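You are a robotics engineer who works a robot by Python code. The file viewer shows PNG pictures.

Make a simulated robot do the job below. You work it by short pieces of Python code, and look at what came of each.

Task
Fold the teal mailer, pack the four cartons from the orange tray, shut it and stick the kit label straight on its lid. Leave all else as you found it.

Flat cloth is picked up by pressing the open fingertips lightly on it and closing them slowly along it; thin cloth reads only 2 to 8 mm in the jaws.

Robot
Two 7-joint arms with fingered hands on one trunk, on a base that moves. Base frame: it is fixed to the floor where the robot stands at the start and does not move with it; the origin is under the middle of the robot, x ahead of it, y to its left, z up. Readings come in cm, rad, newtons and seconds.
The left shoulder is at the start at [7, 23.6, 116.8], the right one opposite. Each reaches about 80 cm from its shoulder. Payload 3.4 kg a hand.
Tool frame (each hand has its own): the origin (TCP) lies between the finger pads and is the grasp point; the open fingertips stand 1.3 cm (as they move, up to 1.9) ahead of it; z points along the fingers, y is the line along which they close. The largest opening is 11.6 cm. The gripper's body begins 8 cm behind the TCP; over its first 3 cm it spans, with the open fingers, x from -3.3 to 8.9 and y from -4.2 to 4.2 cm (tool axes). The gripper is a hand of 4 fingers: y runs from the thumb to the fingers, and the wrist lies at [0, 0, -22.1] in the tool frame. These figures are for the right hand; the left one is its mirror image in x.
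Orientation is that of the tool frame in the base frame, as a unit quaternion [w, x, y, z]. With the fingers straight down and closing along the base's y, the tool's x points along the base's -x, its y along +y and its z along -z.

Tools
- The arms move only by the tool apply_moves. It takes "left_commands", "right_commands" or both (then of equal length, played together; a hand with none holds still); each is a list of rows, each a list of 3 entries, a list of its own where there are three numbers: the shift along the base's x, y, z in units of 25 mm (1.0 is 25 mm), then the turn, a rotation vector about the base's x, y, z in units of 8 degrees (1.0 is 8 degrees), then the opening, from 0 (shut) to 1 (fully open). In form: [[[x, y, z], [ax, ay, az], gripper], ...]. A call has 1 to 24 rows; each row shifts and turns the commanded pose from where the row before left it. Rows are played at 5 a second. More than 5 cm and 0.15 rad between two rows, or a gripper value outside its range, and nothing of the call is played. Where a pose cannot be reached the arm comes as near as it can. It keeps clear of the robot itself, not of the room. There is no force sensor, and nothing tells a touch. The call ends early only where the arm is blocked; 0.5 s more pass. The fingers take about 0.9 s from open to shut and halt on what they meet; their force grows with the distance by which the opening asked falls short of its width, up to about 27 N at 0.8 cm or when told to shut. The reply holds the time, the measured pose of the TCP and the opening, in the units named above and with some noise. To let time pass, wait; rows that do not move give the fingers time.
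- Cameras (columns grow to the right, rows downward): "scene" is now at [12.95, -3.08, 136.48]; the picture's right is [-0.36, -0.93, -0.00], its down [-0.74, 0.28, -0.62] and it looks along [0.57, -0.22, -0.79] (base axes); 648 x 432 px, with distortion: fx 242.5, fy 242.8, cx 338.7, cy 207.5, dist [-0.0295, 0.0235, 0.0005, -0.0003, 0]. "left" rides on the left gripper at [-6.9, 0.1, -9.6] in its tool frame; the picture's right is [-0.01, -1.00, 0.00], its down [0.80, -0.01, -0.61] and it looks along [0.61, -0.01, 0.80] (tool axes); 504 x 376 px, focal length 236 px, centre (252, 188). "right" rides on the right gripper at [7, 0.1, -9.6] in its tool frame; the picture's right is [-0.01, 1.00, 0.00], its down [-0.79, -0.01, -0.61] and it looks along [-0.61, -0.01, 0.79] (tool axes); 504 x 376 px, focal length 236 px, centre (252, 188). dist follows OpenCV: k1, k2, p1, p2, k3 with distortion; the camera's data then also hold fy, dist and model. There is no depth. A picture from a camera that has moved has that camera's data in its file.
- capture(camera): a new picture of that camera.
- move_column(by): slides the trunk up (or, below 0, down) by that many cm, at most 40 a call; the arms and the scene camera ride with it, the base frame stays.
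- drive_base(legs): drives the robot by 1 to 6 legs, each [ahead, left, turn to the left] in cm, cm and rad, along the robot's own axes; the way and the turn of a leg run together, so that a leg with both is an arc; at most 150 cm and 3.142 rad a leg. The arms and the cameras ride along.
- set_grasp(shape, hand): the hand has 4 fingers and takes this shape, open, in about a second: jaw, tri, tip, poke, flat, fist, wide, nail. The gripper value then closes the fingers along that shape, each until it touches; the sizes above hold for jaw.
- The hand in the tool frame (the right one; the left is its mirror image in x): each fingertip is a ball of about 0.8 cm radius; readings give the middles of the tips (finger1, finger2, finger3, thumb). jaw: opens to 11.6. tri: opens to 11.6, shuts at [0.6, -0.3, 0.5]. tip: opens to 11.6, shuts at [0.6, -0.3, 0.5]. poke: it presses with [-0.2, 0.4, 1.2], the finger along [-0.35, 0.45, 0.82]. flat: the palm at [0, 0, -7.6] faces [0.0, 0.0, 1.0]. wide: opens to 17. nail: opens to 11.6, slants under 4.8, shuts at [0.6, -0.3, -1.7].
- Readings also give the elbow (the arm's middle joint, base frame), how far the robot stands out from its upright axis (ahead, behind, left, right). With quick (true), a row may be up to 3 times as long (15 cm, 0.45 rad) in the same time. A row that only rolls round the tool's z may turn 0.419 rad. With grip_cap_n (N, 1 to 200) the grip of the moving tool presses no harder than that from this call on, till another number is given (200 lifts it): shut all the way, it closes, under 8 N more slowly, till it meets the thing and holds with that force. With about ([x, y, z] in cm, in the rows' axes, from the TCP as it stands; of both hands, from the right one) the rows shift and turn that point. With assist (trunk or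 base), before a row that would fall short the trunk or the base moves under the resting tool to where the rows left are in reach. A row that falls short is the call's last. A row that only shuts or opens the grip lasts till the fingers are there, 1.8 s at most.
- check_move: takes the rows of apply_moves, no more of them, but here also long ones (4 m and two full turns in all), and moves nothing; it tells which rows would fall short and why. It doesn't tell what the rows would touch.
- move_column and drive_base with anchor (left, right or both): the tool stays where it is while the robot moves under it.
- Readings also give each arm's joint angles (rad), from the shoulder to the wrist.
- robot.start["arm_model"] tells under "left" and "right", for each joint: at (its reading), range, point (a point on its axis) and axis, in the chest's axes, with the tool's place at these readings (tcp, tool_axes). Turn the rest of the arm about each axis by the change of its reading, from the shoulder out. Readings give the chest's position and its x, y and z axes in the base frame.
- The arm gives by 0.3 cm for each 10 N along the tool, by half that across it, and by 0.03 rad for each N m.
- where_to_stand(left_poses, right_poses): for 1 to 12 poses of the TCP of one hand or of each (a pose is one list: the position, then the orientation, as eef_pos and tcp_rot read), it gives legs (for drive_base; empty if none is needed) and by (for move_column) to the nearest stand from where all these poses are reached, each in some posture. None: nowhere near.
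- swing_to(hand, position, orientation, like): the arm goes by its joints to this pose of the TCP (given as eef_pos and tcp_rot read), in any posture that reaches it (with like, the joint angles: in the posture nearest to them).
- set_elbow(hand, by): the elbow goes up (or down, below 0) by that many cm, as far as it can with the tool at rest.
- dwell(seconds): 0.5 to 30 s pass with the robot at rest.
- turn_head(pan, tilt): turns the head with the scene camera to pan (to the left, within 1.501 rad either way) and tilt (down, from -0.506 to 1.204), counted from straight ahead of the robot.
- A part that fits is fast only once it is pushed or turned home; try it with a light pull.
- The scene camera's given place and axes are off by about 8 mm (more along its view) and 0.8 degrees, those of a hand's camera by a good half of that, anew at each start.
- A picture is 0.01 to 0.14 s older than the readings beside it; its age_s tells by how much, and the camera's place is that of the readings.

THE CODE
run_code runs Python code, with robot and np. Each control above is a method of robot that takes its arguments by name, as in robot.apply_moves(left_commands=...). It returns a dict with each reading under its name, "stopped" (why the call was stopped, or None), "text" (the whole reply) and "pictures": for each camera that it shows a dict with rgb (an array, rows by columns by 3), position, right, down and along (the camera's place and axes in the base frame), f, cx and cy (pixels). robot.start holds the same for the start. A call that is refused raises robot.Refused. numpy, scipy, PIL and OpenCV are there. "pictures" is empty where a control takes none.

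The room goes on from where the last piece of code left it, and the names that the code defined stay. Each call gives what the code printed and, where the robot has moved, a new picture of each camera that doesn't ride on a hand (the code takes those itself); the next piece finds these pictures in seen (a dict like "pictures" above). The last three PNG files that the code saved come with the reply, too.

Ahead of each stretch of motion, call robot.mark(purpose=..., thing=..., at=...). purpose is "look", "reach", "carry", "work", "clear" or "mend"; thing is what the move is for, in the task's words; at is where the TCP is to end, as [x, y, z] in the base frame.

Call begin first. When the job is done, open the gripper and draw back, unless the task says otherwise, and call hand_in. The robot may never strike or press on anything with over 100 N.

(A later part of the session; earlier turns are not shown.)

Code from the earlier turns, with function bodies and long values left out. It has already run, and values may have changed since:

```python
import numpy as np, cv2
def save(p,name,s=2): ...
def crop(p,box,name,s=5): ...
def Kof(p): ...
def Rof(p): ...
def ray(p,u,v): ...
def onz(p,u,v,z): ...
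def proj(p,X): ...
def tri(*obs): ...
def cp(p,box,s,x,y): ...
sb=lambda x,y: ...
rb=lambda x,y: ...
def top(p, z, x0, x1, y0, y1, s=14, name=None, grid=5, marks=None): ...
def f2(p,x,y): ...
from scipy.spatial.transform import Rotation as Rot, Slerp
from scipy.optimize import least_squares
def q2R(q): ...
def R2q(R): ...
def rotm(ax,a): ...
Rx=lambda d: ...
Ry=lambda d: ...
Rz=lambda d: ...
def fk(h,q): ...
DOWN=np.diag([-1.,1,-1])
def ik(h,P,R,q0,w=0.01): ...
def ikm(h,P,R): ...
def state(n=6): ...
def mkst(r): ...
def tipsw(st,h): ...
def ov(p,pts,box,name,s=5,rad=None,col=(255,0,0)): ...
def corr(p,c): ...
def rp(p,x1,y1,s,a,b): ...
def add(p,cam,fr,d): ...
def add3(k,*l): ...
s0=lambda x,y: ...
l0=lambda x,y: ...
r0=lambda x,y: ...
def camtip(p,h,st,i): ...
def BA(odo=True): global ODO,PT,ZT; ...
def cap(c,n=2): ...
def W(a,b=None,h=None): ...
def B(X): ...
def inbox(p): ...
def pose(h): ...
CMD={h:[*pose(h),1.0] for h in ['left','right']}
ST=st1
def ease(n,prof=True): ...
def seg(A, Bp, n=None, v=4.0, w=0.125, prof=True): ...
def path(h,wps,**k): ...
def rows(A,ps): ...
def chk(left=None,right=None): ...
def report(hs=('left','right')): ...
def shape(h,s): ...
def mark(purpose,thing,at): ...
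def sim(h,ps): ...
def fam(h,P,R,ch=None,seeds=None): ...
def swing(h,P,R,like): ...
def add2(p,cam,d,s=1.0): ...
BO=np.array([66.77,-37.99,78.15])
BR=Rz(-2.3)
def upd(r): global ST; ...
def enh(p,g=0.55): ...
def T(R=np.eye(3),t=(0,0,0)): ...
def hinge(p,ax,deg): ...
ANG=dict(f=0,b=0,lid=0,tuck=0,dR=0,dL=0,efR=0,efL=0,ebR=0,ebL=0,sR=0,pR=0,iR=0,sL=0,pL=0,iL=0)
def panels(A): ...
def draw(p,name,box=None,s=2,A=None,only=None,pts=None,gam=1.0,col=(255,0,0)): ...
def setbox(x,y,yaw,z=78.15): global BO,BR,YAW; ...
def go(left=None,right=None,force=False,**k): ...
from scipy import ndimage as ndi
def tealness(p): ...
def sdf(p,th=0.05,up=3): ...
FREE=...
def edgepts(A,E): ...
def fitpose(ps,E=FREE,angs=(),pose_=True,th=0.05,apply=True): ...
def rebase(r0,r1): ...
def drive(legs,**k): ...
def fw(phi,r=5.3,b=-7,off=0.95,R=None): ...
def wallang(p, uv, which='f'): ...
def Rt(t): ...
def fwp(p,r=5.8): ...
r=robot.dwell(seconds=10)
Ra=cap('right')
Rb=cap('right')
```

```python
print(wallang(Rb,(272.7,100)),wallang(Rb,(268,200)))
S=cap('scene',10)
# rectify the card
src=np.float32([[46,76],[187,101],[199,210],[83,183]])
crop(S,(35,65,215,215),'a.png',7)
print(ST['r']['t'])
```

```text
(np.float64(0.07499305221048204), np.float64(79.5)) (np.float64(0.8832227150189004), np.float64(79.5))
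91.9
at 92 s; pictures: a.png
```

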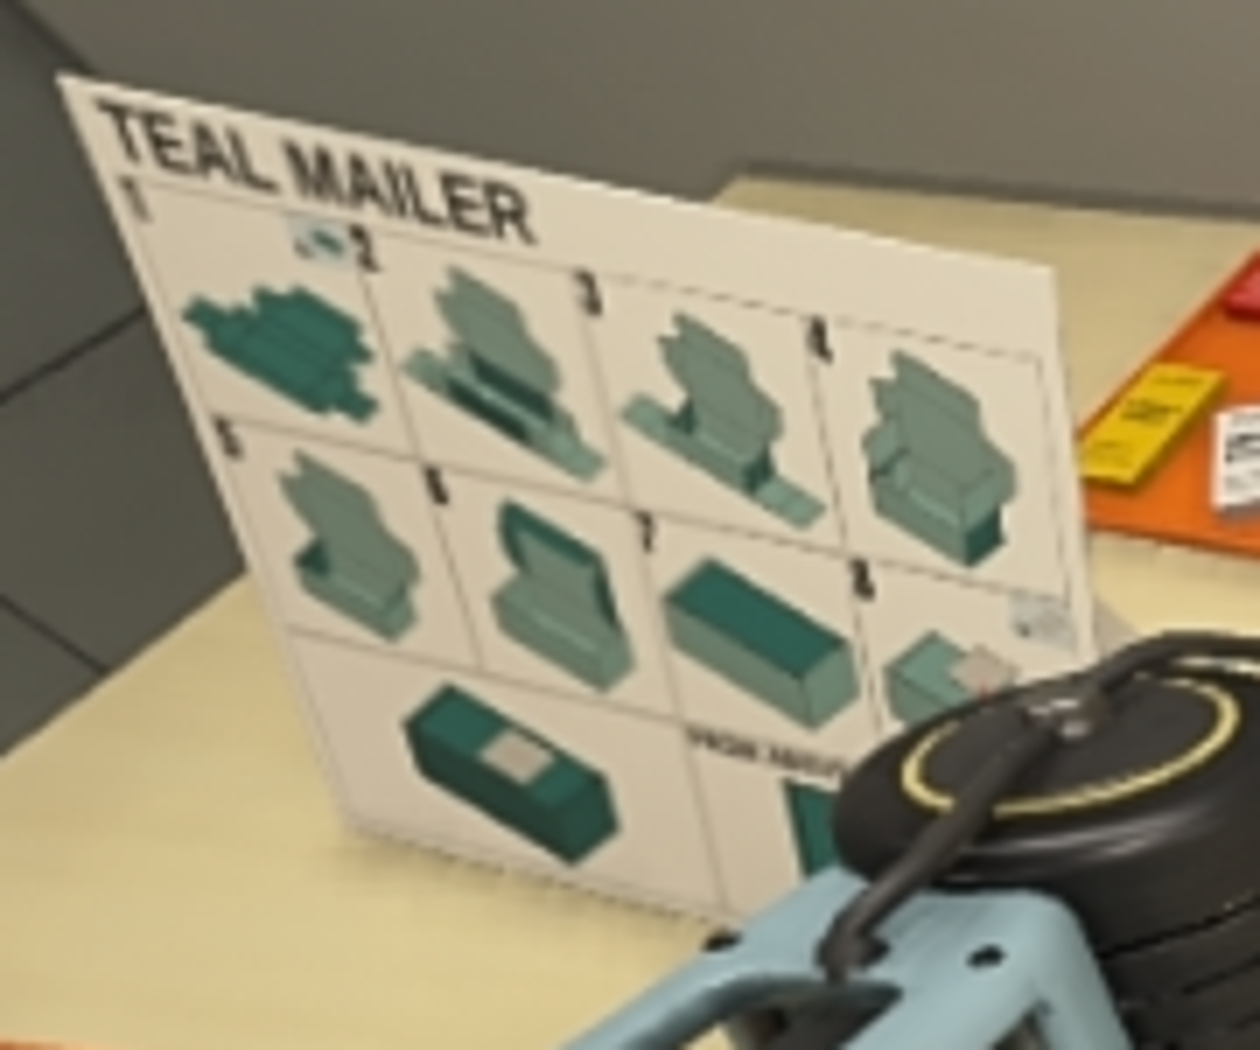

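```python
ANG['f']=79.5
cur=(BO.copy(),YAW)
F0=(47.2,-43,-8)
def frame(x,y,yaw): return np.array([x,y,78.15]),Rz(yaw)
def leftpinch(O,Rb,b=-6.5,r=2.8,tilt=28,f=79.5):
    R=Rb@Ry(-tilt)@Rz(90)@DOWN;c,s=np.cos(np.radians(f)),np.sin(np.radians(f))
    return O+Rb@np.array([-7.7-r*c,b,-0.15+r*s])-0.4*R[:,2],R
RH=np.array([[1,0,0],[0,0,1],[0,-1,0.]])  # x=+a, y=-h, z=+b
def rightpinch(O,Rb,phi,lid=0,tilt=10,d=2.5,b=-9.9):
    Rw=Ry(-phi);Rl=Ry(-phi-lid);R=Rb@Rl@Rx(-tilt)@RH
    P=np.array([7.7,b,-0.15])+Rw@[7.9,0,0]+Rl@[d,0,0]
    return O+Rb@P-0.4*R[:,2],R
def ikw(h,P,R,stand,q0):
    Q=rotm([0,0,1],stand[3]);c=np.array(stand[:3]);q,e,a,pts=ik(h,Q.T@(P-c),Q.T@R,q0);return q,e,a,pts@Q.T+c
O,Rb=frame(*F0)
for stand in [(2.4,-37.1,116.8,0),(10,-37.1,116.8,0),(8,-42,116.8,0.15),(10,-42,112,0.1)]:
    print('stand',stand);q=[0.9,1.0,-1.2,1.2,-1.0,1.5,-1.6]
    for phi,lid,t in [(35,0,12),(70,0,5),(105,0,-3),(140,-15,-10)]:
        q,e,a,pts=ikw('right',*rightpinch(O,Rb,phi,lid,t),stand,q);print('  R',phi,q.round(2),round(e,1),round(a,1),pts[3].round(0),pts[5].round(0))
    for P,R in [leftpinch(BO,BR),leftpinch(O+[0,0,7],Rb),leftpinch(O,Rb)]:
        q,e,a,pts=ikw('left',P,R,stand,[1.3,0.2,-1.7,1.7,-2.2,1.3,1.8]);print('  L',q.round(2),round(e,1),round(a,1),pts[3].round(0),pts[5].round(0))
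```

```text
stand (2.4, -37.1, 116.8, 0)
  R 35 [ 0.85  0.46 -0.83  0.45 -0.7   1.37 -2.59] 0.0 0.0 [ 30. -71. 102.] [ 56. -77.  88.]
  R 70 [ 0.49  0.54 -0.38  0.96 -0.9   1.38 -3.  ] 0.0 0.0 [ 23. -74.  97.] [ 52. -76.  88.]
  R 105 [ 0.2   0.22  0.22  1.47 -1.57  1.66 -3.  ] 1.0 19.4 [ 17. -67.  91.] [ 47. -75.  93.]
  R 140 [ 0.01  0.54 -0.02  1.8  -1.57  1.38 -3.  ] 1.5 36.1 [ 12. -75.  93.] [ 42. -72.  97.]
  L [ 1.25 -0.28 -1.82  1.31 -2.3   1.53  1.97] 0.0 0.0 [ 33. -24. 108.] [ 33. -53. 101.]
  L [ 1.42 -0.06 -1.76  1.85 -2.24  1.56  1.83] 0.0 0.0 [ 36. -18. 112.] [ 28. -47. 108.]
  L [ 1.29 -0.08 -1.89  1.75 -2.39  1.46  1.85] 0.0 0.0 [ 35. -18. 109.] [ 28. -47. 101.]
stand (10, -37.1, 116.8, 0)
  R 35 [ 0.47  0.78 -0.73  1.15 -0.65  1.12 -2.48] 0.0 0.0 [ 28. -79.  99.] [ 56. -77.  88.]
  R 70 [ 0.16  0.74 -0.35  1.39 -0.76  1.22 -3.  ] 0.0 0.0 [ 23. -78.  97.] [ 52. -76.  88.]
  R 105 [ 0.01  0.11  0.37  1.69 -1.57  1.82 -3.  ] 0.9 17.0 [ 20. -65.  90.] [ 48. -76.  92.]
  R 140 [-0.21  0.47  0.13  1.99 -1.57  1.53 -3.  ] 1.7 35.8 [ 14. -73.  93.] [ 45. -72.  97.]
  L [ 1.2  -0.3  -1.85  1.51 -2.32  1.66  2.16] 0.0 0.0 [ 40. -24. 107.] [ 33. -53. 101.]
  L [ 1.38 -0.16 -1.79  1.99 -2.26  1.7   2.03] 0.0 0.0 [ 43. -21. 111.] [ 28. -47. 108.]
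  L [ 1.24 -0.16 -1.94  1.88 -2.42  1.6   2.04] 0.0 0.0 [ 42. -20. 107.] [ 28. -47. 101.]
stand (8, -42, 116.8, 0.15)
  R 35 [ 0.29  0.87 -0.6   1.3  -0.6   0.98 -2.49] 0.0 0.0 [ 29. -83.  99.] [ 56. -77.  88.]
  R 70 [-0.03  0.75 -0.2   1.52 -0.75  1.09 -3.  ] 0.0 0.0 [ 23. -82.  96.] [ 52. -76.  88.]
  R 105 [-0.09  0.1   0.42  1.79 -1.57  1.72 -3.  ] 0.8 16.1 [ 19. -68.  90.] [ 48. -76.  92.]
  R 140 [-0.38  0.62  0.12  2.13 -1.57  1.23 -3.  ] 1.4 33.5 [ 15. -81.  95.] [ 44. -71.  97.]
  L [ 1.23 -0.26 -1.87  1.56 -2.34  1.6   2.05] 0.0 0.0 [ 36. -24. 107.] [ 33. -53. 101.]
  L [ 1.41 -0.08 -1.8   2.05 -2.28  1.61  1.89] 0.0 0.0 [ 38. -18. 112.] [ 28. -47. 108.]
  L [ 1.28 -0.09 -1.95  1.94 -2.45  1.51  1.91] 0.0 0.0 [ 37. -19. 108.] [ 28. -47. 101.]
stand (10, -42, 112, 0.1)
  R 35 [ 0.3   0.97 -0.61  1.52 -0.6   0.9  -2.37] 0.0 0.0 [ 28. -85.  97.] [ 56. -77.  88.]
  R 70 [-0.    0.94 -0.31  1.71 -0.6   0.95 -2.97] 0.0 0.0 [ 24. -86.  95.] [ 52. -76.  88.]
  R 105 [-0.04 -0.01  0.46  1.89 -1.57  1.85 -3.  ] 0.5 8.4 [ 21. -65.  85.] [ 49. -76.  90.]
  R 140 [-0.24  0.29  0.26  2.12 -1.57  1.65 -3.  ] 1.4 27.1 [ 17. -74.  86.] [ 46. -73.  94.]
  L [ 1.32 -0.22 -1.79  1.73 -2.25  1.72  2.14] 0.0 0.0 [ 40. -24. 105.] [ 33. -53. 101.]
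  L [ 1.48 -0.07 -1.69  2.16 -2.15  1.73  1.97] 0.0 0.0 [ 42. -20. 109.] [ 28. -47. 108.]
  L [ 1.35 -0.07 -1.87  2.09 -2.34  1.64  1.99] 0.0 0.0 [ 41. -20. 105.] [ 28. -47. 101.]
at 92 s; pictures: none, as the robot has not moved
```

```python
stand=(8.4,-37.1,116.8,0);q=[0.6,0.9,-0.9,1.1,2.4,-1.1,0.6]
P,R=rightpinch(O,Rb,35,0,12)
qpre,e,a,pts=ikw('right',P-R[:,2]*12+[0,0,2],R,stand,q);print('pre',qpre.round(2),e,a,pts[3].round(0),pts[5].round(0));q=qpre
for phi,lid,t in [(35,0,12),(70,0,5),(105,0,-3),(140,-15,-10)]:
    q,e,a,pts=ikw('right',*rightpinch(O,Rb,phi,lid,t),stand,q);print('  R',phi,q.round(2),round(e,1),round(a,1),pts[3].round(0),pts[5].round(0))
for P0,R0_ in [([52,-72,97],Rx(30)@Rz(90)@DOWN),([54,-72,100],Ry(-20)@Rx(50)@Rz(135)@DOWN),([58,-72,102],Ry(-40)@Rx(20)@Rz(90)@DOWN)]:
    q0,e,a,pts=ikw('right',np.array(P0,float),R0_,stand,ST['right_q']);print('start',q0.round(2),e,a)
    for t in np.linspace(0,1,7):
        p,R_,pts,_=fk('right',q0+(qpre-q0)*t);print('   ',(p+stand[:3]).round(0),(pts[3]+stand[:3]).round(0),(pts[5]+stand[:3]).round(0))
```

```text
pre [ 0.54  0.98 -0.77  1.03  2.66 -1.37  0.61] 0.0001110999041777323 0.00248248456861252 [ 26. -82. 104.] [ 53. -88.  92.]
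  R 35 [ 0.58  0.76 -0.85  1.06  2.57 -1.14  0.62] 0.0 0.0 [ 28. -78. 100.] [ 56. -77.  88.]
  R 70 [ 0.33  0.84 -0.63  1.32  2.61 -1.16  0.03] 0.0 0.0 [ 24. -80.  99.] [ 52. -76.  88.]
  R 105 [ 0.16  0.87 -0.5   1.47  2.54 -1.25 -0.56] 0.0 0.0 [ 21. -81.  99.] [ 49. -76.  88.]
  R 140 [ 0.04  0.89 -0.47  1.55  2.42 -1.27 -0.92] 0.0 0.0 [ 19. -81.  99.] [ 46. -75.  87.]
start [ 1.79  1.43 -1.84  1.66 -1.03  1.41  0.18] 0.0008181843925367466 0.022301332209743757
    [ 52. -72.  97.] [ 22. -87. 118.] [ 52. -83. 116.]
    [ 63. -65. 106.] [ 24. -87. 117.] [ 54. -83. 114.]
    [ 74. -70. 112.] [ 26. -86. 115.] [ 56. -84. 112.]
    [ 79. -81. 105.] [ 27. -85. 113.] [ 57. -84. 108.]
    [ 75. -83.  90.] [ 27. -84. 110.] [ 57. -85. 104.]
    [ 66. -74.  82.] [ 27. -83. 107.] [ 56. -86.  98.]
    [ 59. -67.  88.] [ 26. -82. 104.] [ 53. -88.  92.]
start [ 1.81  1.54 -1.92  1.6  -0.64  1.23 -1.11] 0.0014437536828769834 0.03879747580974122
    [ 54. -72. 100.] [ 19. -88. 117.] [ 49. -89. 113.]
    [ 66. -72. 109.] [ 21. -87. 117.] [ 52. -89. 113.]
    [ 74. -80. 111.] [ 24. -87. 115.] [ 54. -88. 111.]
    [ 77. -87. 102.] [ 26. -86. 113.] [ 55. -87. 108.]
    [ 73. -85.  89.] [ 27. -85. 110.] [ 56. -87. 103.]
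    [ 65. -75.  83.] [ 27. -84. 107.] [ 55. -87.  98.]
    [ 59. -67.  88.] [ 26. -82. 104.] [ 53. -88.  92.]
start [ 2.01  1.67 -1.95  2.04 -1.46  0.88  0.21] 0.0011317793095105067 0.03031053244483729
    [ 58. -72. 102.] [ 15. -88. 116.] [ 45. -80. 118.]
    [ 64. -68. 110.] [ 18. -88. 117.] [ 48. -81. 117.]
    [ 72. -74. 114.] [ 21. -87. 117.] [ 51. -82. 115.]
    [ 76. -83. 107.] [ 24. -86. 115.] [ 54. -83. 112.]
    [ 72. -84.  92.] [ 26. -85. 112.] [ 56. -84. 107.]
    [ 64. -74.  83.] [ 27. -84. 108.] [ 56. -86. 100.]
    [ 59. -67.  88.] [ 26. -82. 104.] [ 53. -88.  92.]
at 92 s; pictures: none, as the robot has not moved
```

```python
Pp,Rp=leftpinch(BO,BR)
wdir=BR@np.array([-np.cos(np.radians(79.5)),0,np.sin(np.radians(79.5))])
Rmid=Ry(-40)@Rx(20)@Rz(90)@DOWN
pr=path('right',[(CMD['right'][0]+wdir*5+[0,-1,0],None,None,3),([50,-60,95],BR@Ry(-35)@Rx(10)@Rz(90)@DOWN,0.7,5),([52,-72,102],Rmid,1.0,5)],prof=False)
pl=path('left',[(CMD['left'][0]+[0,0,5],None,0.8,3),(W(0,5,12),BR@Ry(-8)@Rz(90)@DOWN,0.5,4),(Pp+wdir*9+[-6,0,0],Rp,0.3,7)],prof=False)
mark('clear','teal mailer front wall',pr[-1][0])
chk(pl,pr)
for (q,e,a,pts),(q2,e2,a2,pts2),l,r_ in zip(sim('left',pl),sim('right',pr+[pr[-1]]),pl,pr+[pr[-1]]): print(B(l[0]).round(0),B(r_[0]).round(0),np.linalg.norm(pts[5]-pts2[5]).round(0),q.round(2))
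```

```text
check: every row is in reach
left fingertips at the last pose, as now bent (base frame): [[29.6, -50.6, 86.7], [30.5, -54.3, 86.5], [41.8, -51.4, 92.8], [40.9, -47.8, 92.9]]
right fingertips at the last pose, as now bent (base frame): [[49.2, -74.6, 101.0], [48.4, -71.0, 101.9], [52.5, -71.0, 105.4], [53.3, -74.6, 104.4]]
[9. 7. 2.] [-7. -3.  7.] 30.0 [ 1.24  0.15 -1.52  1.   -1.85  1.4   1.09]
[9. 7. 4.] [-8. -4.  9.] 31.0 [ 1.26  0.16 -1.51  1.04 -1.84  1.43  1.11]
[9. 7. 6.] [-8. -4. 11.] 31.0 [ 1.29  0.18 -1.5   1.07 -1.82  1.46  1.12]
[7. 7. 7.] [-7. -7. 12.] 29.0 [ 1.31  0.22 -1.5   1.24 -1.85  1.49  1.25]
[4. 6. 9.] [-6. -9. 13.] 28.0 [ 1.32  0.24 -1.5   1.38 -1.87  1.52  1.37]
[ 2.  6. 10.] [ -6. -12.  14.] 27.0 [ 1.34  0.25 -1.5   1.49 -1.89  1.56  1.48]
[ 0.  5. 12.] [ -5. -15.  16.] 27.0 [ 1.36  0.25 -1.5   1.59 -1.91  1.6   1.58]
[-2.  4. 12.] [ -4. -17.  17.] 27.0 [ 1.37  0.2  -1.53  1.64 -1.96  1.61  1.69]
[-5.  2. 12.] [ -5. -20.  18.] 27.0 [ 1.37  0.14 -1.55  1.68 -2.    1.63  1.78]
[-7.  1. 12.] [ -5. -22.  20.] 28.0 [ 1.37  0.06 -1.58  1.69 -2.05  1.66  1.87]
[-9. -1. 12.] [ -5. -25.  21.] 28.0 [ 1.37 -0.02 -1.61  1.7  -2.09  1.69  1.95]
[-11.  -2.  12.] [ -5. -27.  22.] 30.0 [ 1.37 -0.11 -1.64  1.68 -2.12  1.73  2.03]
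[-14.  -4.  12.] [ -5. -29.  24.] 31.0 [ 1.36 -0.21 -1.67  1.65 -2.15  1.76  2.09]
[-16.  -5.  12.] [ -5. -29.  24.] 30.0 [ 1.36 -0.31 -1.7   1.6  -2.18  1.79  2.14]
at 92 s; pictures: scene
```

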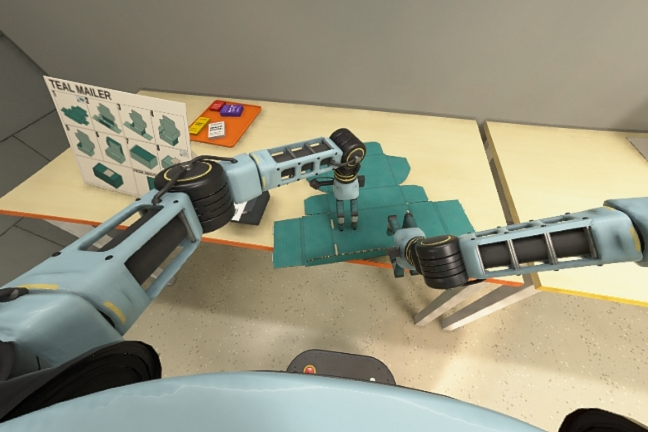

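```python
pl=path('left',[(CMD['left'][0]+[0,0,5],None,0.8,3),(W(0,5,12),BR@Ry(-8)@Rz(90)@DOWN,0.5,4),(Pp+wdir*9.5+[-6,4,0],Rp,0.3,6)],prof=False)
pr=path('right',[(CMD['right'][0]+wdir*5+[0,-1,0],None,None,3),([50,-58,95],BR@Ry(-35)@Rx(10)@Rz(90)@DOWN,0.7,5),([52,-68,102],Rmid,1.0,5)],prof=False)
go(pl,pr,rep=False)
mark('reach','teal mailer front wall',Pp+wdir*9.5)
drive([[6,-4,0]])
S=cap('scene',3);fitpose(S,E={k:v for k,v in FREE.items() if k not in('f','efL','efR')});draw(S,'a.png',(150,100,560,380),3);draw(cap('left'),'b.png')
```

```text
None [8.04, -40.36, 0.003] []
left box [-10.28  -6.33  12.6 ] err [ 0.14 -0.7   0.3 ] [-0.4 -0.3 -0.2] w 3.39 q [ 1.45 -0.18 -1.73  1.82 -2.11  1.78  2.24] elb [ 41. -25. 114.]
   tips(box) [[-12.34, -4.47, 10.9], [-12.22, -8.26, 11.03], [-7.79, -8.19, 13.38], [-7.77, -4.54, 13.35]]
right box [  0.   -30.81  24.09] err [-0.13 -0.89  0.24] [ 0.1 -0.4 -0. ] w 11.58 q [ 2.01  1.65 -1.97  2.15 -1.58  0.85  0.38] elb [ 16. -92. 117.]
   tips(box) [[-4.57, -31.31, 18.99], [-4.5, -27.65, 19.99], [5.25, -30.12, 28.52], [5.18, -33.78, 27.59]]
fit [ 49.87 -42.13  14.56  -0.13] inliers 0.76
at 98 s; pictures: scene, a.png, b.png
```

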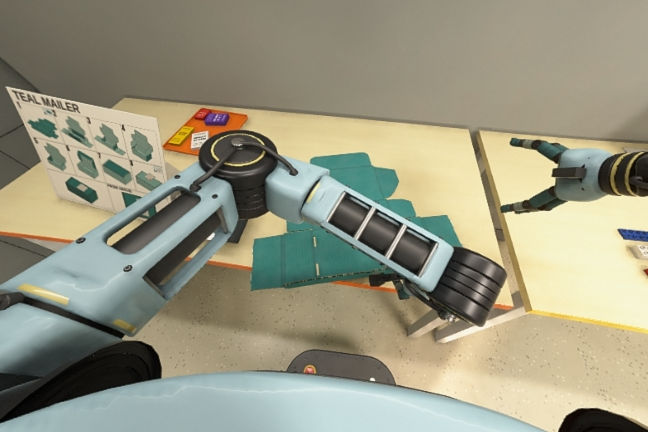

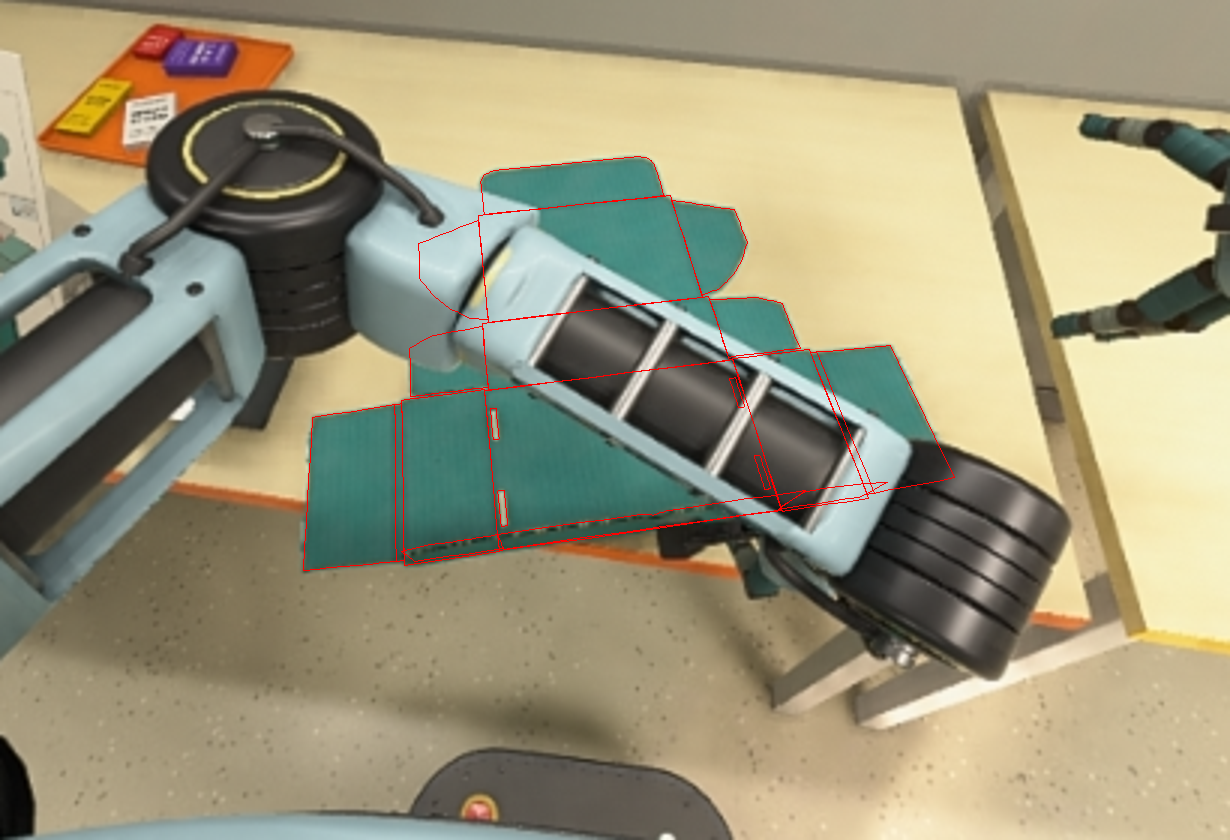

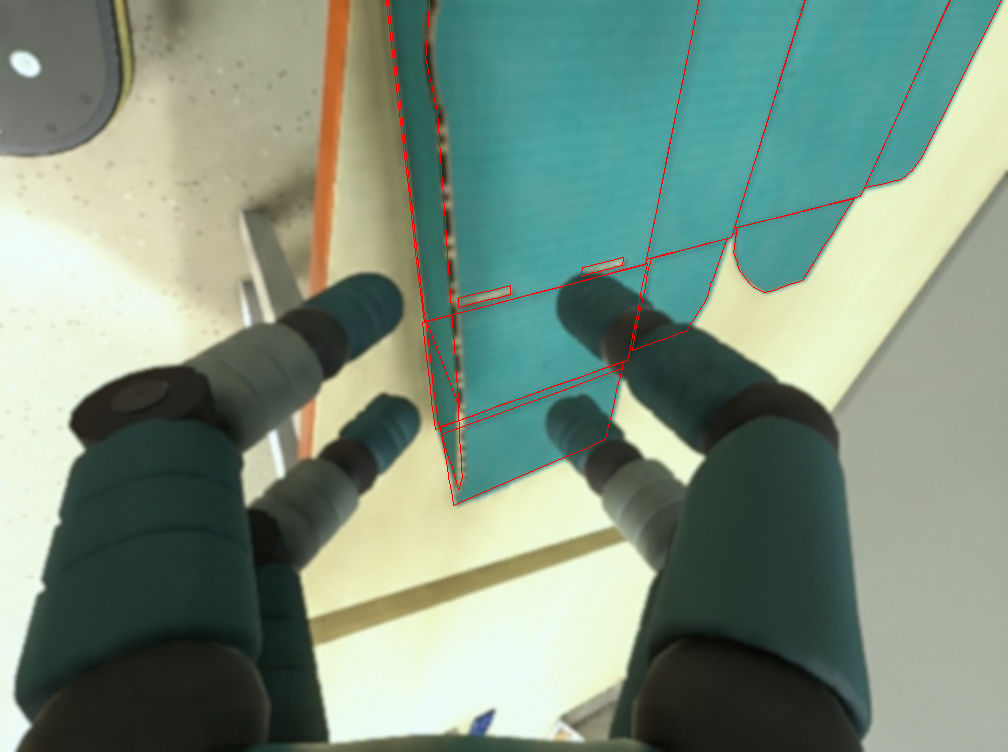

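```python
for h in CMD: CMD[h][:2]=pose(h)
Pp,Rp=leftpinch(BO,BR)
mark('reach','teal mailer front wall',Pp)
go(left=path('left',[(Pp+wdir*6.5,Rp,0.3,2),(Pp,Rp,0.26,5)],prof=False))
draw(cap('left'),'a.png')
go(left=[(Pp,Rp,0.0)])
draw(cap('left'),'b.png')
```

```text
t 99.5 chest [  8.39 -41.09 116.79]
left box [-8.21 -6.44  2.9 ] err [ 0.16  0.1  -0.05] [ 0.  -0.1 -0.1] w 2.91 q [ 1.33 -0.18 -1.92  1.66 -2.25  1.59  2.23] elb [ 41. -25. 109.]
   tips(box) [[-10.07, -4.56, 1.41], [-10.03, -8.37, 1.4], [-6.04, -8.31, 3.73], [-5.91, -4.61, 3.54]]
right box [ -0.11 -30.94  23.88] err [-0.03 -0.07 -0.2 ] [-0.1  0.1 -0. ] w 11.58 q [ 2.02  1.65 -1.96  2.15 -1.57  0.87  0.38] elb [ 16. -92. 116.]
   tips(box) [[-4.69, -31.44, 18.79], [-4.62, -27.77, 19.79], [5.14, -30.25, 28.31], [5.07, -33.91, 27.38]]
t 101.2 chest [  8.39 -41.1  116.78]
left box [-8.18 -6.46  2.85] err [ 0.2  0.1 -0.1] [-0.   0.  -0.1] w 0.03 q [ 1.33 -0.18 -1.92  1.66 -2.25  1.59  2.23] elb [ 41. -25. 109.]
   tips(box) [[-8.62, -4.58, 2.19], [-8.49, -8.39, 2.15], [-7.45, -8.33, 2.85], [-7.46, -4.7, 2.86]]
right box [ -0.1  -30.95  23.87] err [-0.02 -0.08 -0.21] [-0.   0.1 -0. ] w 11.58 q [ 2.02  1.64 -1.96  2.15 -1.57  0.87  0.38] elb [ 16. -92. 116.]
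   tips(box) [[-4.68, -31.45, 18.78], [-4.61, -27.78, 19.78], [5.15, -30.26, 28.3], [5.07, -33.92, 27.37]]
at 101 s; pictures: scene, a.png, b.png
```

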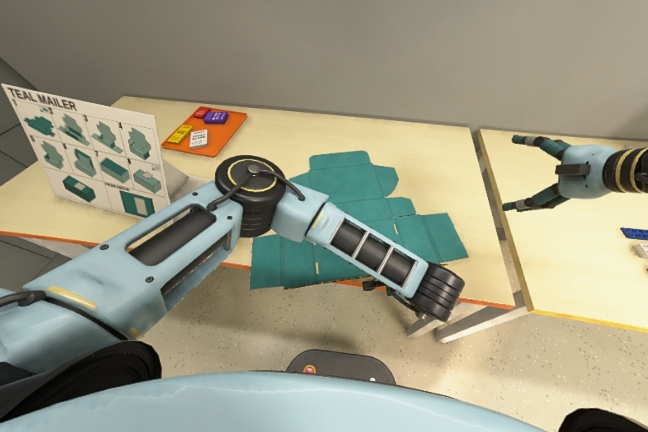

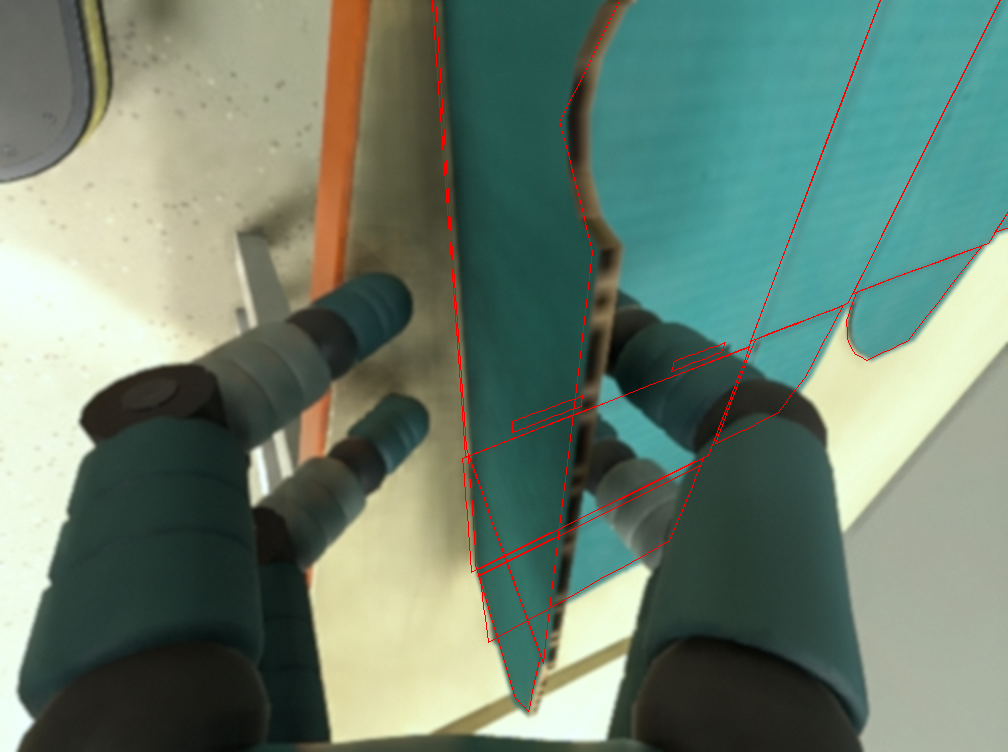

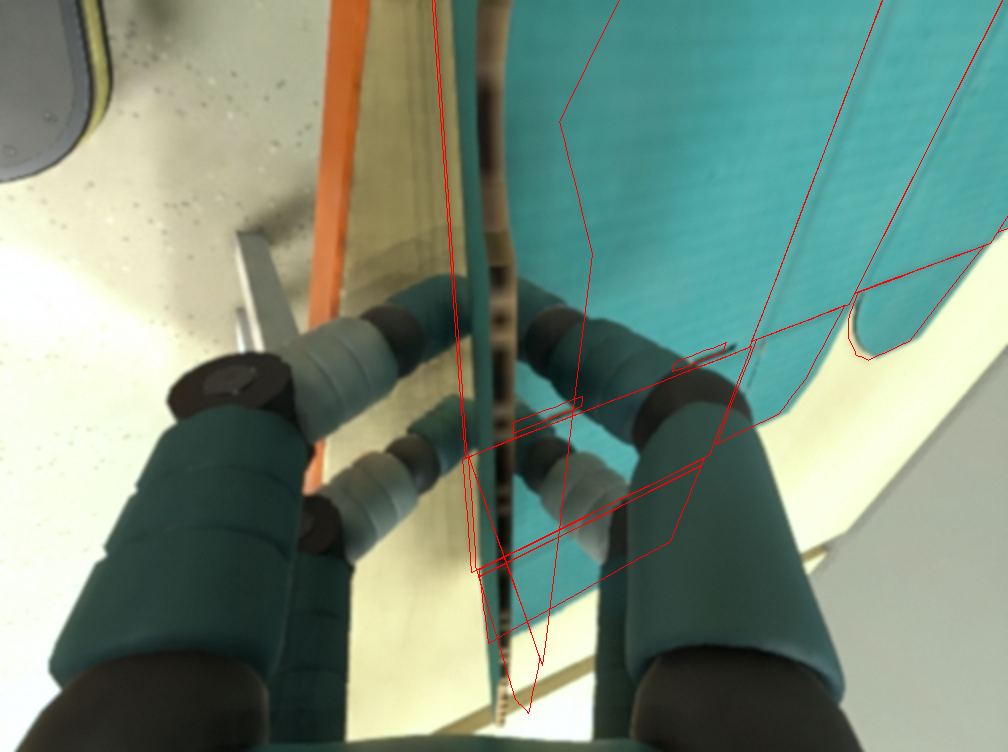

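```python
O,Rb=frame(*F0)
PL0,RL0=leftpinch(O,Rb)
Rroll=Rb@Rx(-7)@Rb.T
mark('carry','teal mailer',PL0+[0,0,8])
pl=path('left',[(Pp+[-0.5,0,3],None,0.0,3),(PL0+[0,0,8],Rroll@RL0,0.0,8)])
go(left=pl)
shape('right','jaw')
stand=(*ST['chest'],0.003)
P,R=rightpinch(O,Rb,25,0,12);Ppre=P-R[:,2]*13+[0,0,12]
qpre=ikw('right',Ppre,R,stand,[0.8,1.1,-1.0,1.2,2.6,-1.3,0.7])[0];print(Ppre,qpre.round(2))
for t in np.linspace(0,1,7):
    p,R_,pts,_=fk('right',ST['right_q']+(qpre-ST['right_q'])*t);print('   ',(p+stand[:3]).round(0),(pts[3]+stand[:3]).round(0),(pts[5]+stand[:3]).round(0))
save(cap('scene'),'a.png');save(cap('left'),'b.png');save(cap('right'),'c.png')
```

```text
t 104.1 chest [  8.38 -41.05 116.79]
left box [-12.95  -3.04  10.85] err [ 0.12 -0.06 -0.11] [-0.3  0.1 -0.2] w 0.04 q [ 1.49  0.07 -1.83  2.22 -2.29  1.54  2.11] elb [ 42. -18. 114.]
   tips(box) [[-12.67, -1.24, 9.95], [-14.01, -4.78, 10.4], [-12.99, -5.04, 11.08], [-11.7, -1.59, 10.59]]
right box [ -0.11 -30.95  23.88] err [-0.03 -0.07 -0.21] [-0.   0.1 -0. ] w 11.58 q [ 2.02  1.65 -1.96  2.15 -1.57  0.87  0.38] elb [ 16. -92. 116.]
   tips(box) [[-4.69, -31.45, 18.78], [-4.62, -27.78, 19.78], [5.14, -30.26, 28.3], [5.06, -33.92, 27.37]]
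jaw 11.58 [[1.91, 6.58, 0.47], [-1.89, 6.58, 0.46], [-1.93, -6.61, 0.49], [1.85, -6.65, 0.45]]
[ 59.7909926  -68.00283117  96.92021851] [ 0.77  1.17 -0.98  1.31  2.78 -1.23  0.94]
    [ 57. -72. 102.] [ 16. -92. 116.] [ 44. -80. 118.]
    [ 61. -67. 109.] [ 18. -92. 117.] [ 47. -81. 117.]
    [ 68. -71. 115.] [ 20. -92. 117.] [ 49. -83. 116.]
    [ 73. -80. 110.] [ 22. -91. 116.] [ 52. -84. 114.]
    [ 71. -83.  97.] [ 24. -90. 114.] [ 54. -86. 111.]
    [ 65. -75.  91.] [ 25. -90. 112.] [ 55. -87. 106.]
    [ 60. -68.  97.] [ 25. -89. 109.] [ 55. -89. 101.]
at 105 s; pictures: scene, a.png, b.png, c.png
```

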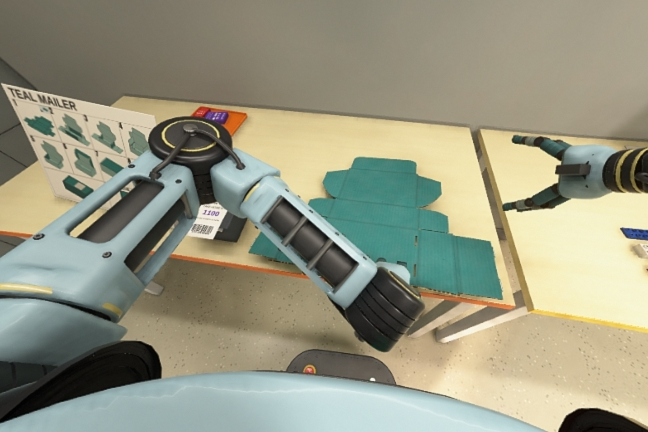

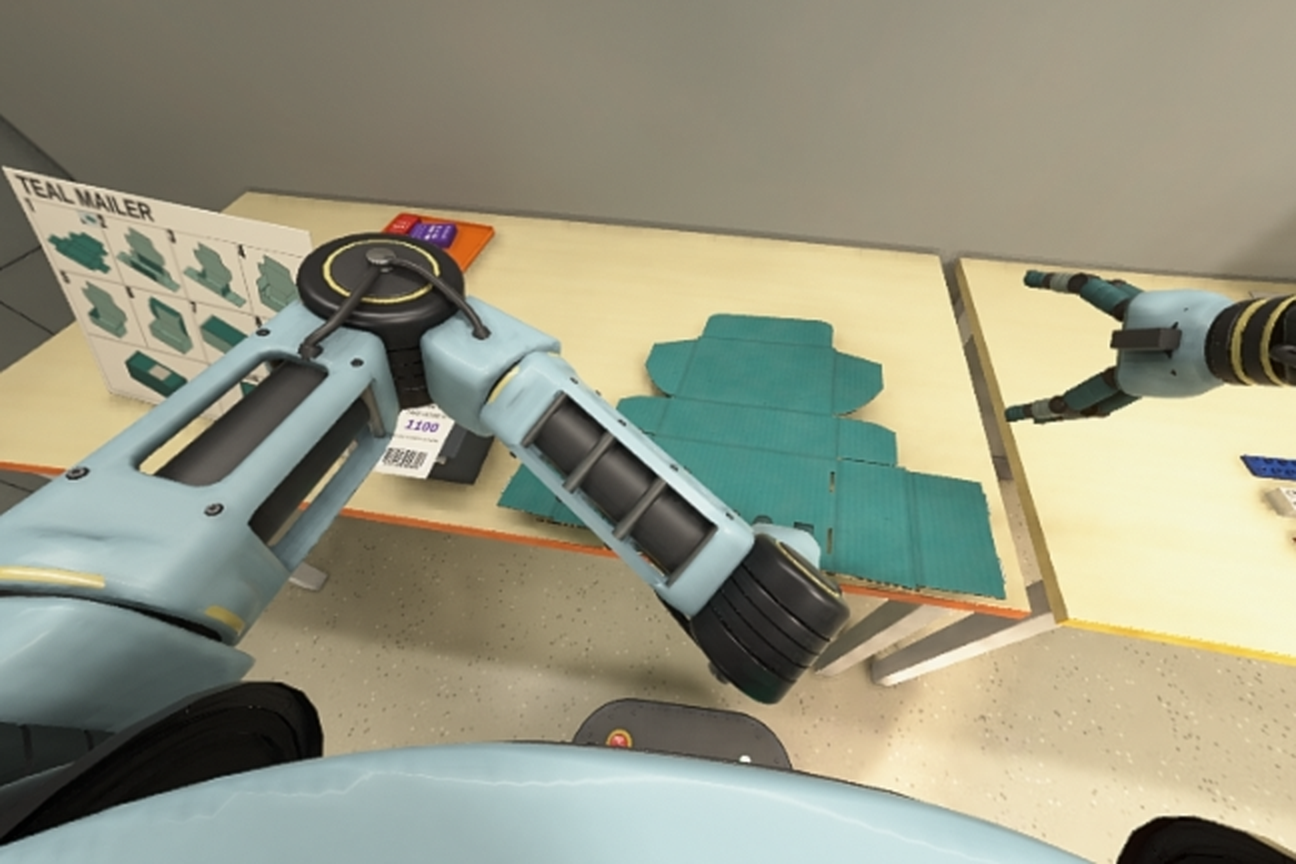

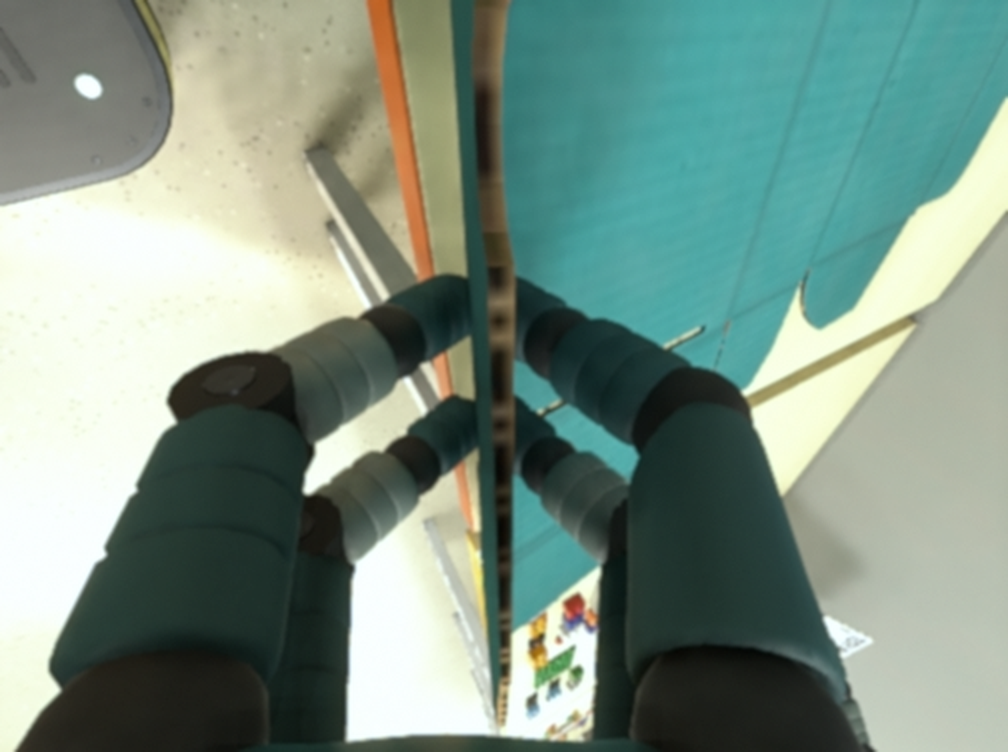

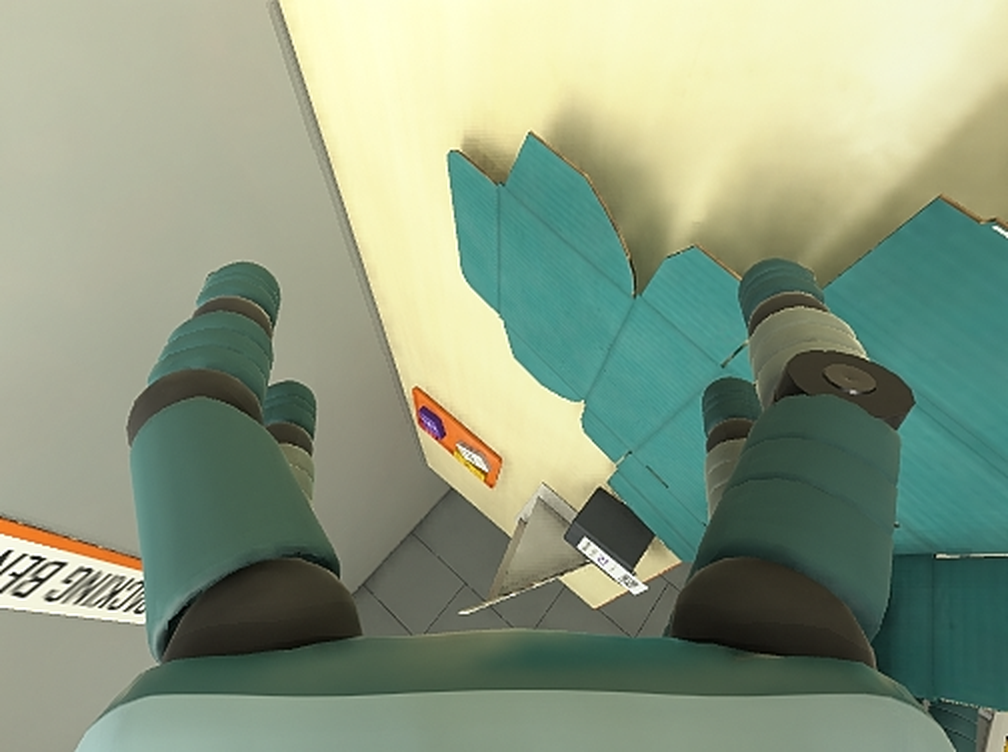

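```python
def fit6(ps,E,angs=(),th=0.05,prior=(0.05,0.05,0.05,0.03,0.03,0.03),ap=0.02,scales=(6,2,0.7)):
    global BO,BR,YAW
    ps=ps if isinstance(ps,list) else [ps];Ds=[sdf(p,th) for p in ps];O0,R0_=BO.copy(),BR.copy();a0=np.array([ANG[k] for k in angs],float)
    def un(x): return O0+x[:3],Rot.from_rotvec(np.radians(x[3:6])).as_matrix()@R0_
    def f(x):
        A=dict(ANG);A.update(dict(zip(angs,a0+x[6:])));O_,R_=un(x);res=[]
        for i,(p,D) in enumerate(zip(ps,Ds)):
            X=edgepts(A,E[i] if isinstance(E,list) else E)@R_.T+O_
            uv=(proj(p,X)+.5)*3-.5;r=ndi.map_coordinates(D,[uv[:,1],uv[:,0]],order=1,mode='constant',cval=30)
            r[(X-p['position'])@p['along']<2]=30;res.append(r)
        return np.r_[np.concatenate(res),x[:6]*prior,x[6:]*ap]
    x=np.zeros(6+len(angs))+1e-3
    for sc in scales: x=least_squares(f,x,loss='cauchy',f_scale=sc,x_scale=np.r_[1,1,1,2,2,2,[5]*len(angs)],diff_step=None).x
    BO,BR=un(x);YAW=np.degrees(np.arctan2(BR[1,0],BR[0,0]));ANG.update({k:float(v) for k,v in zip(angs,a0+x[6:])})
    print('fit',BO.round(2),Rot.from_matrix(BR).as_euler('ZYX',degrees=True).round(1),{k:round(ANG[k],1) for k in angs},'inl',np.mean(np.abs(f(x))<1).round(2))
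Sx,Lx,Rx_=cap('scene',3),cap('left',3),cap('right',3)
BR=Rroll@Rb@Ry(13);YAW=-8;hp=PL0+[0,0,8]+Rroll@(O+Rb@[-7.7,-6.5,0]-PL0)+[0.6,0,0]
BO=hp-BR@[-7.7,-6.5,0];ANG.update(f=78,b=5,lid=5,tuck=3)
EE={k:v for k,v in FREE.items() if k not in('f','efL','efR')}
fit6([Sx,Lx,Rx_],EE,['b','lid','tuck','dR','sR','sL','dL'])
draw(Sx,'a.png',(200,120,560,340),3);draw(Lx,'b.png');draw(Rx_,'c.png')
pn=panels(ANG);print({k:W(pn[k]).round(1).tolist() for k in ['lid','ebR','dR']})
```

```text
Traceback (most recent call last):
  File "code60", line 20, in <module>
    fit6([Sx,Lx,Rx_],EE,['b','lid','tuck','dR','sR','sL','dL'])
    ~~~~^^^^^^^^^^^^^^^^^^^^^^^^^^^^^^^^^^^^^^^^^^^^^^^^^^^^^^^
  File "code60", line 13, in fit6
    for sc in scales: x=least_squares(f,x,loss='cauchy',f_scale=sc,x_scale=np.r_[1,1,1,2,2,2,[5]*len(angs)],diff_step=None).x
                        ~~~~~~~~~~~~~^^^^^^^^^^^^^^^^^^^^^^^^^^^^^^^^^^^^^^^^^^^^^^^^^^^^^^^^^^^^^^^^^^^^^^^^^^^^^^^^^^^^^^
ValueError: operands could not be broadcast together with shapes (466,) (472,)
at 105 s; pictures: none, as the robot has not moved
```

```python
def edgepts(A,E):
    pn=panels(A);out=[]
    for n,es in E.items():
        for e in es:
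            a,b=pn[n][e],pn[n][(e+1)%len(pn[n])];k=max(2,int(np.linalg.norm(b-a)+0.0137))
            out.append(a+(b-a)*((np.arange(k)+.5)/k)[:,None])
    return np.vstack(out)
fit6([Sx,Lx,Rx_],EE,['b','lid','tuck','dR','sR','sL','dL'])
draw(Sx,'a.png',(200,120,560,340),3);draw(Lx,'b.png');draw(Rx_,'c.png')
pn=panels(ANG);print({k:W(pn[k]).round(1).tolist() for k in ['lid','ebR','dR']})
```

```text
fit [ 47.05 -43.59  84.57] [-8.4  8.7 -7.3] {'b': 2.6, 'lid': -2.0, 'tuck': -0.8, 'dR': -0.2, 'sR': 0.6, 'sL': 0.5, 'dL': -0.5} inl 0.58
{'lid': [[61.0, -56.7, 84.0], [75.7, -58.9, 81.8], [78.5, -37.0, 79.1], [63.8, -34.9, 81.2]], 'ebR': [[53.4, -56.3, 84.8], [52.5, -63.5, 85.8], [58.0, -64.3, 85.2], [59.5, -62.1, 84.7], [60.4, -57.3, 84.1]], 'dR': [[61.3, -56.8, 83.9], [61.5, -58.7, 84.1], [62.6, -60.7, 84.1], [64.4, -62.6, 84.0], [66.7, -64.3, 83.8], [71.6, -65.1, 83.1], [74.9, -58.8, 82.0]]}
at 105 s; pictures: a.png, b.png, c.png
```

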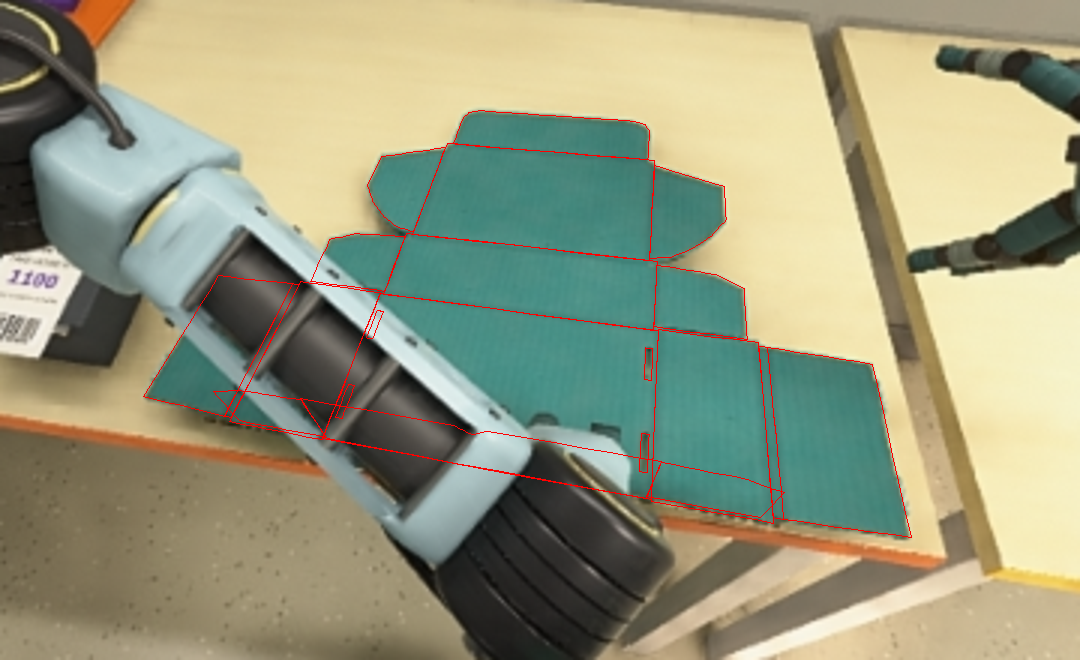

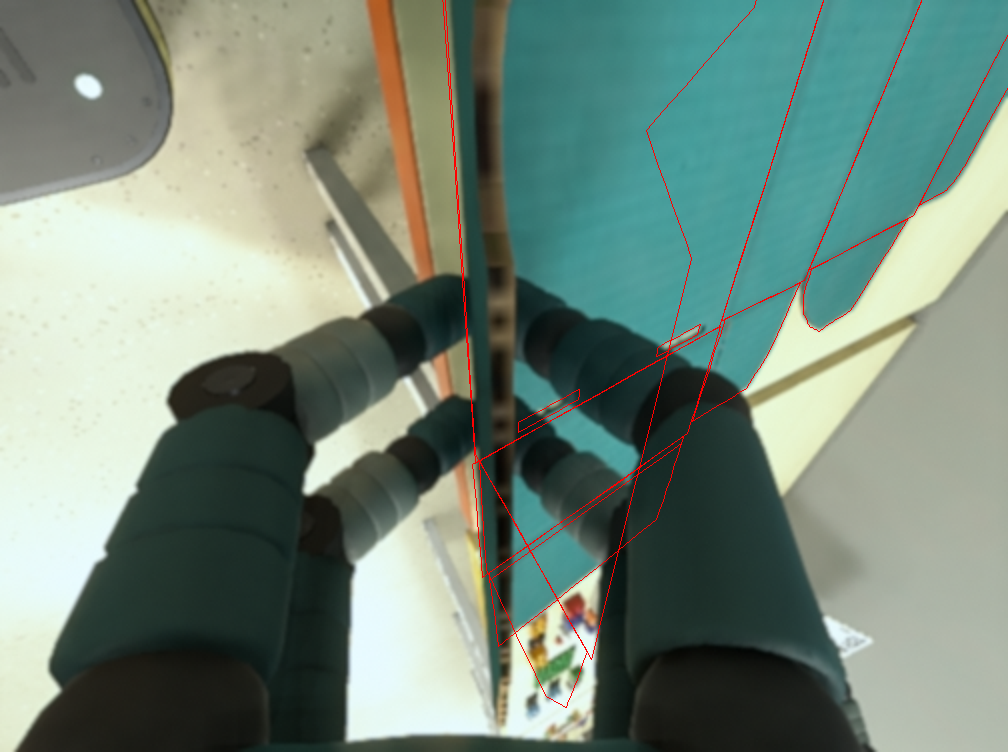

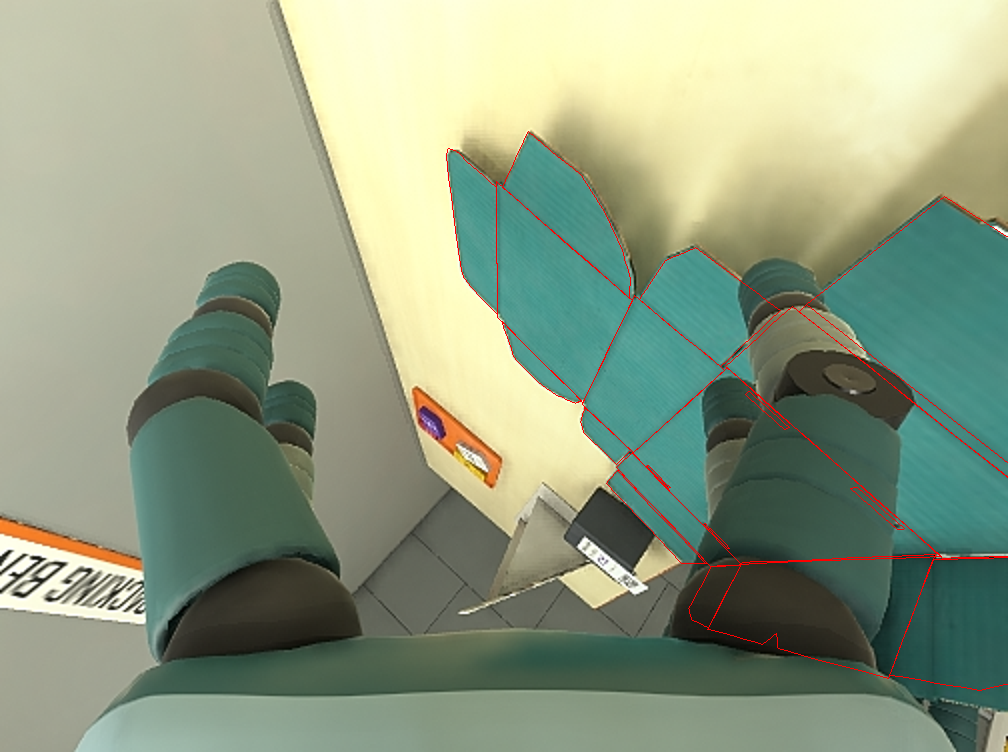

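```python
Pq,Rq=rightpinch(BO,BR,ANG['b'],ANG['lid'],8)
bdir=BR[:,1];nrm=BR[:,2]
Ppre=Pq-bdir*11+[0,0,12]
qpre=ikw('right',Ppre,Rq,stand,[0.8,1.1,-1.0,1.2,2.6,-1.3,0.9])[0];print(Ppre,qpre.round(2))
for t in np.linspace(0,1,7):
    p,R_,pts,_=fk('right',ST['right_q']+(qpre-ST['right_q'])*t);print('   ',(p+stand[:3]).round(0))
print(ikw('right',Pq,Rq,stand,qpre)[:3])
mark('reach','teal mailer lid',Pq)
swing('right',Ppre,Rq,qpre)
go(right=path('right',[(Pq-bdir*10+nrm*2.5,None,0.45,4),(Pq-bdir*8+nrm*0.8,None,0.35,2)],prof=False))
draw(cap('right'),'a.png');draw(cap('scene'),'b.png',(200,100,648,340),3)
```

```text
[ 62.11144487 -67.13177705  96.78221691] [ 0.98  1.   -1.09  1.07  2.65 -1.41  1.58]
    [ 57. -72. 102.]
    [ 63. -68. 111.]
    [ 71. -73. 117.]
    [ 76. -83. 112.]
    [ 75. -86.  99.]
    [ 68. -76.  91.]
    [ 62. -67.  97.]
(array([ 0.85099615,  0.63788888, -1.14856593,  0.81226943,  2.59641854,
       -1.24821915,  1.3650003 ]), np.float64(0.0004601356734569734), np.float64(0.005054440469876087))
None
right box [ 16.1  -22.86  11.98] err [-0.19 -0.05 -0.04] [0.2 0.  0.2] w 11.58 q [ 0.95  1.   -1.05  1.09  2.62 -1.4   1.59] elb [ 30. -86. 109.]
   tips(box) [[18.08, -23.29, 5.42], [14.28, -23.32, 5.38], [14.1, -21.48, 18.44], [17.88, -21.5, 18.53]]
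t 111.1 chest [  8.53 -41.06 116.81]
left box [-8.73 -6.36  2.38] err [ 0.13 -0.08 -0.08] [-0.3  0.1 -0.2] w 0.04 q [ 1.5   0.06 -1.83  2.22 -2.28  1.54  2.12] elb [ 42. -18. 114.]
   tips(box) [[-9.04, -4.48, 1.66], [-8.96, -8.3, 1.63], [-8.03, -8.24, 2.48], [-8.07, -4.54, 2.58]]
right box [ 17.99 -18.32   0.95] err [-0.12 -0.02 -0.12] [0.2 0.1 0.2] w 3.96 q [ 0.8   0.71 -0.92  0.75  2.45 -1.45  1.39] elb [ 32. -81. 103.]
   tips(box) [[19.93, -18.34, -1.75], [16.13, -18.3, -1.9], [16.07, -17.48, 3.55], [19.91, -17.56, 3.53]]
at 111 s; pictures: scene, a.png, b.png
```

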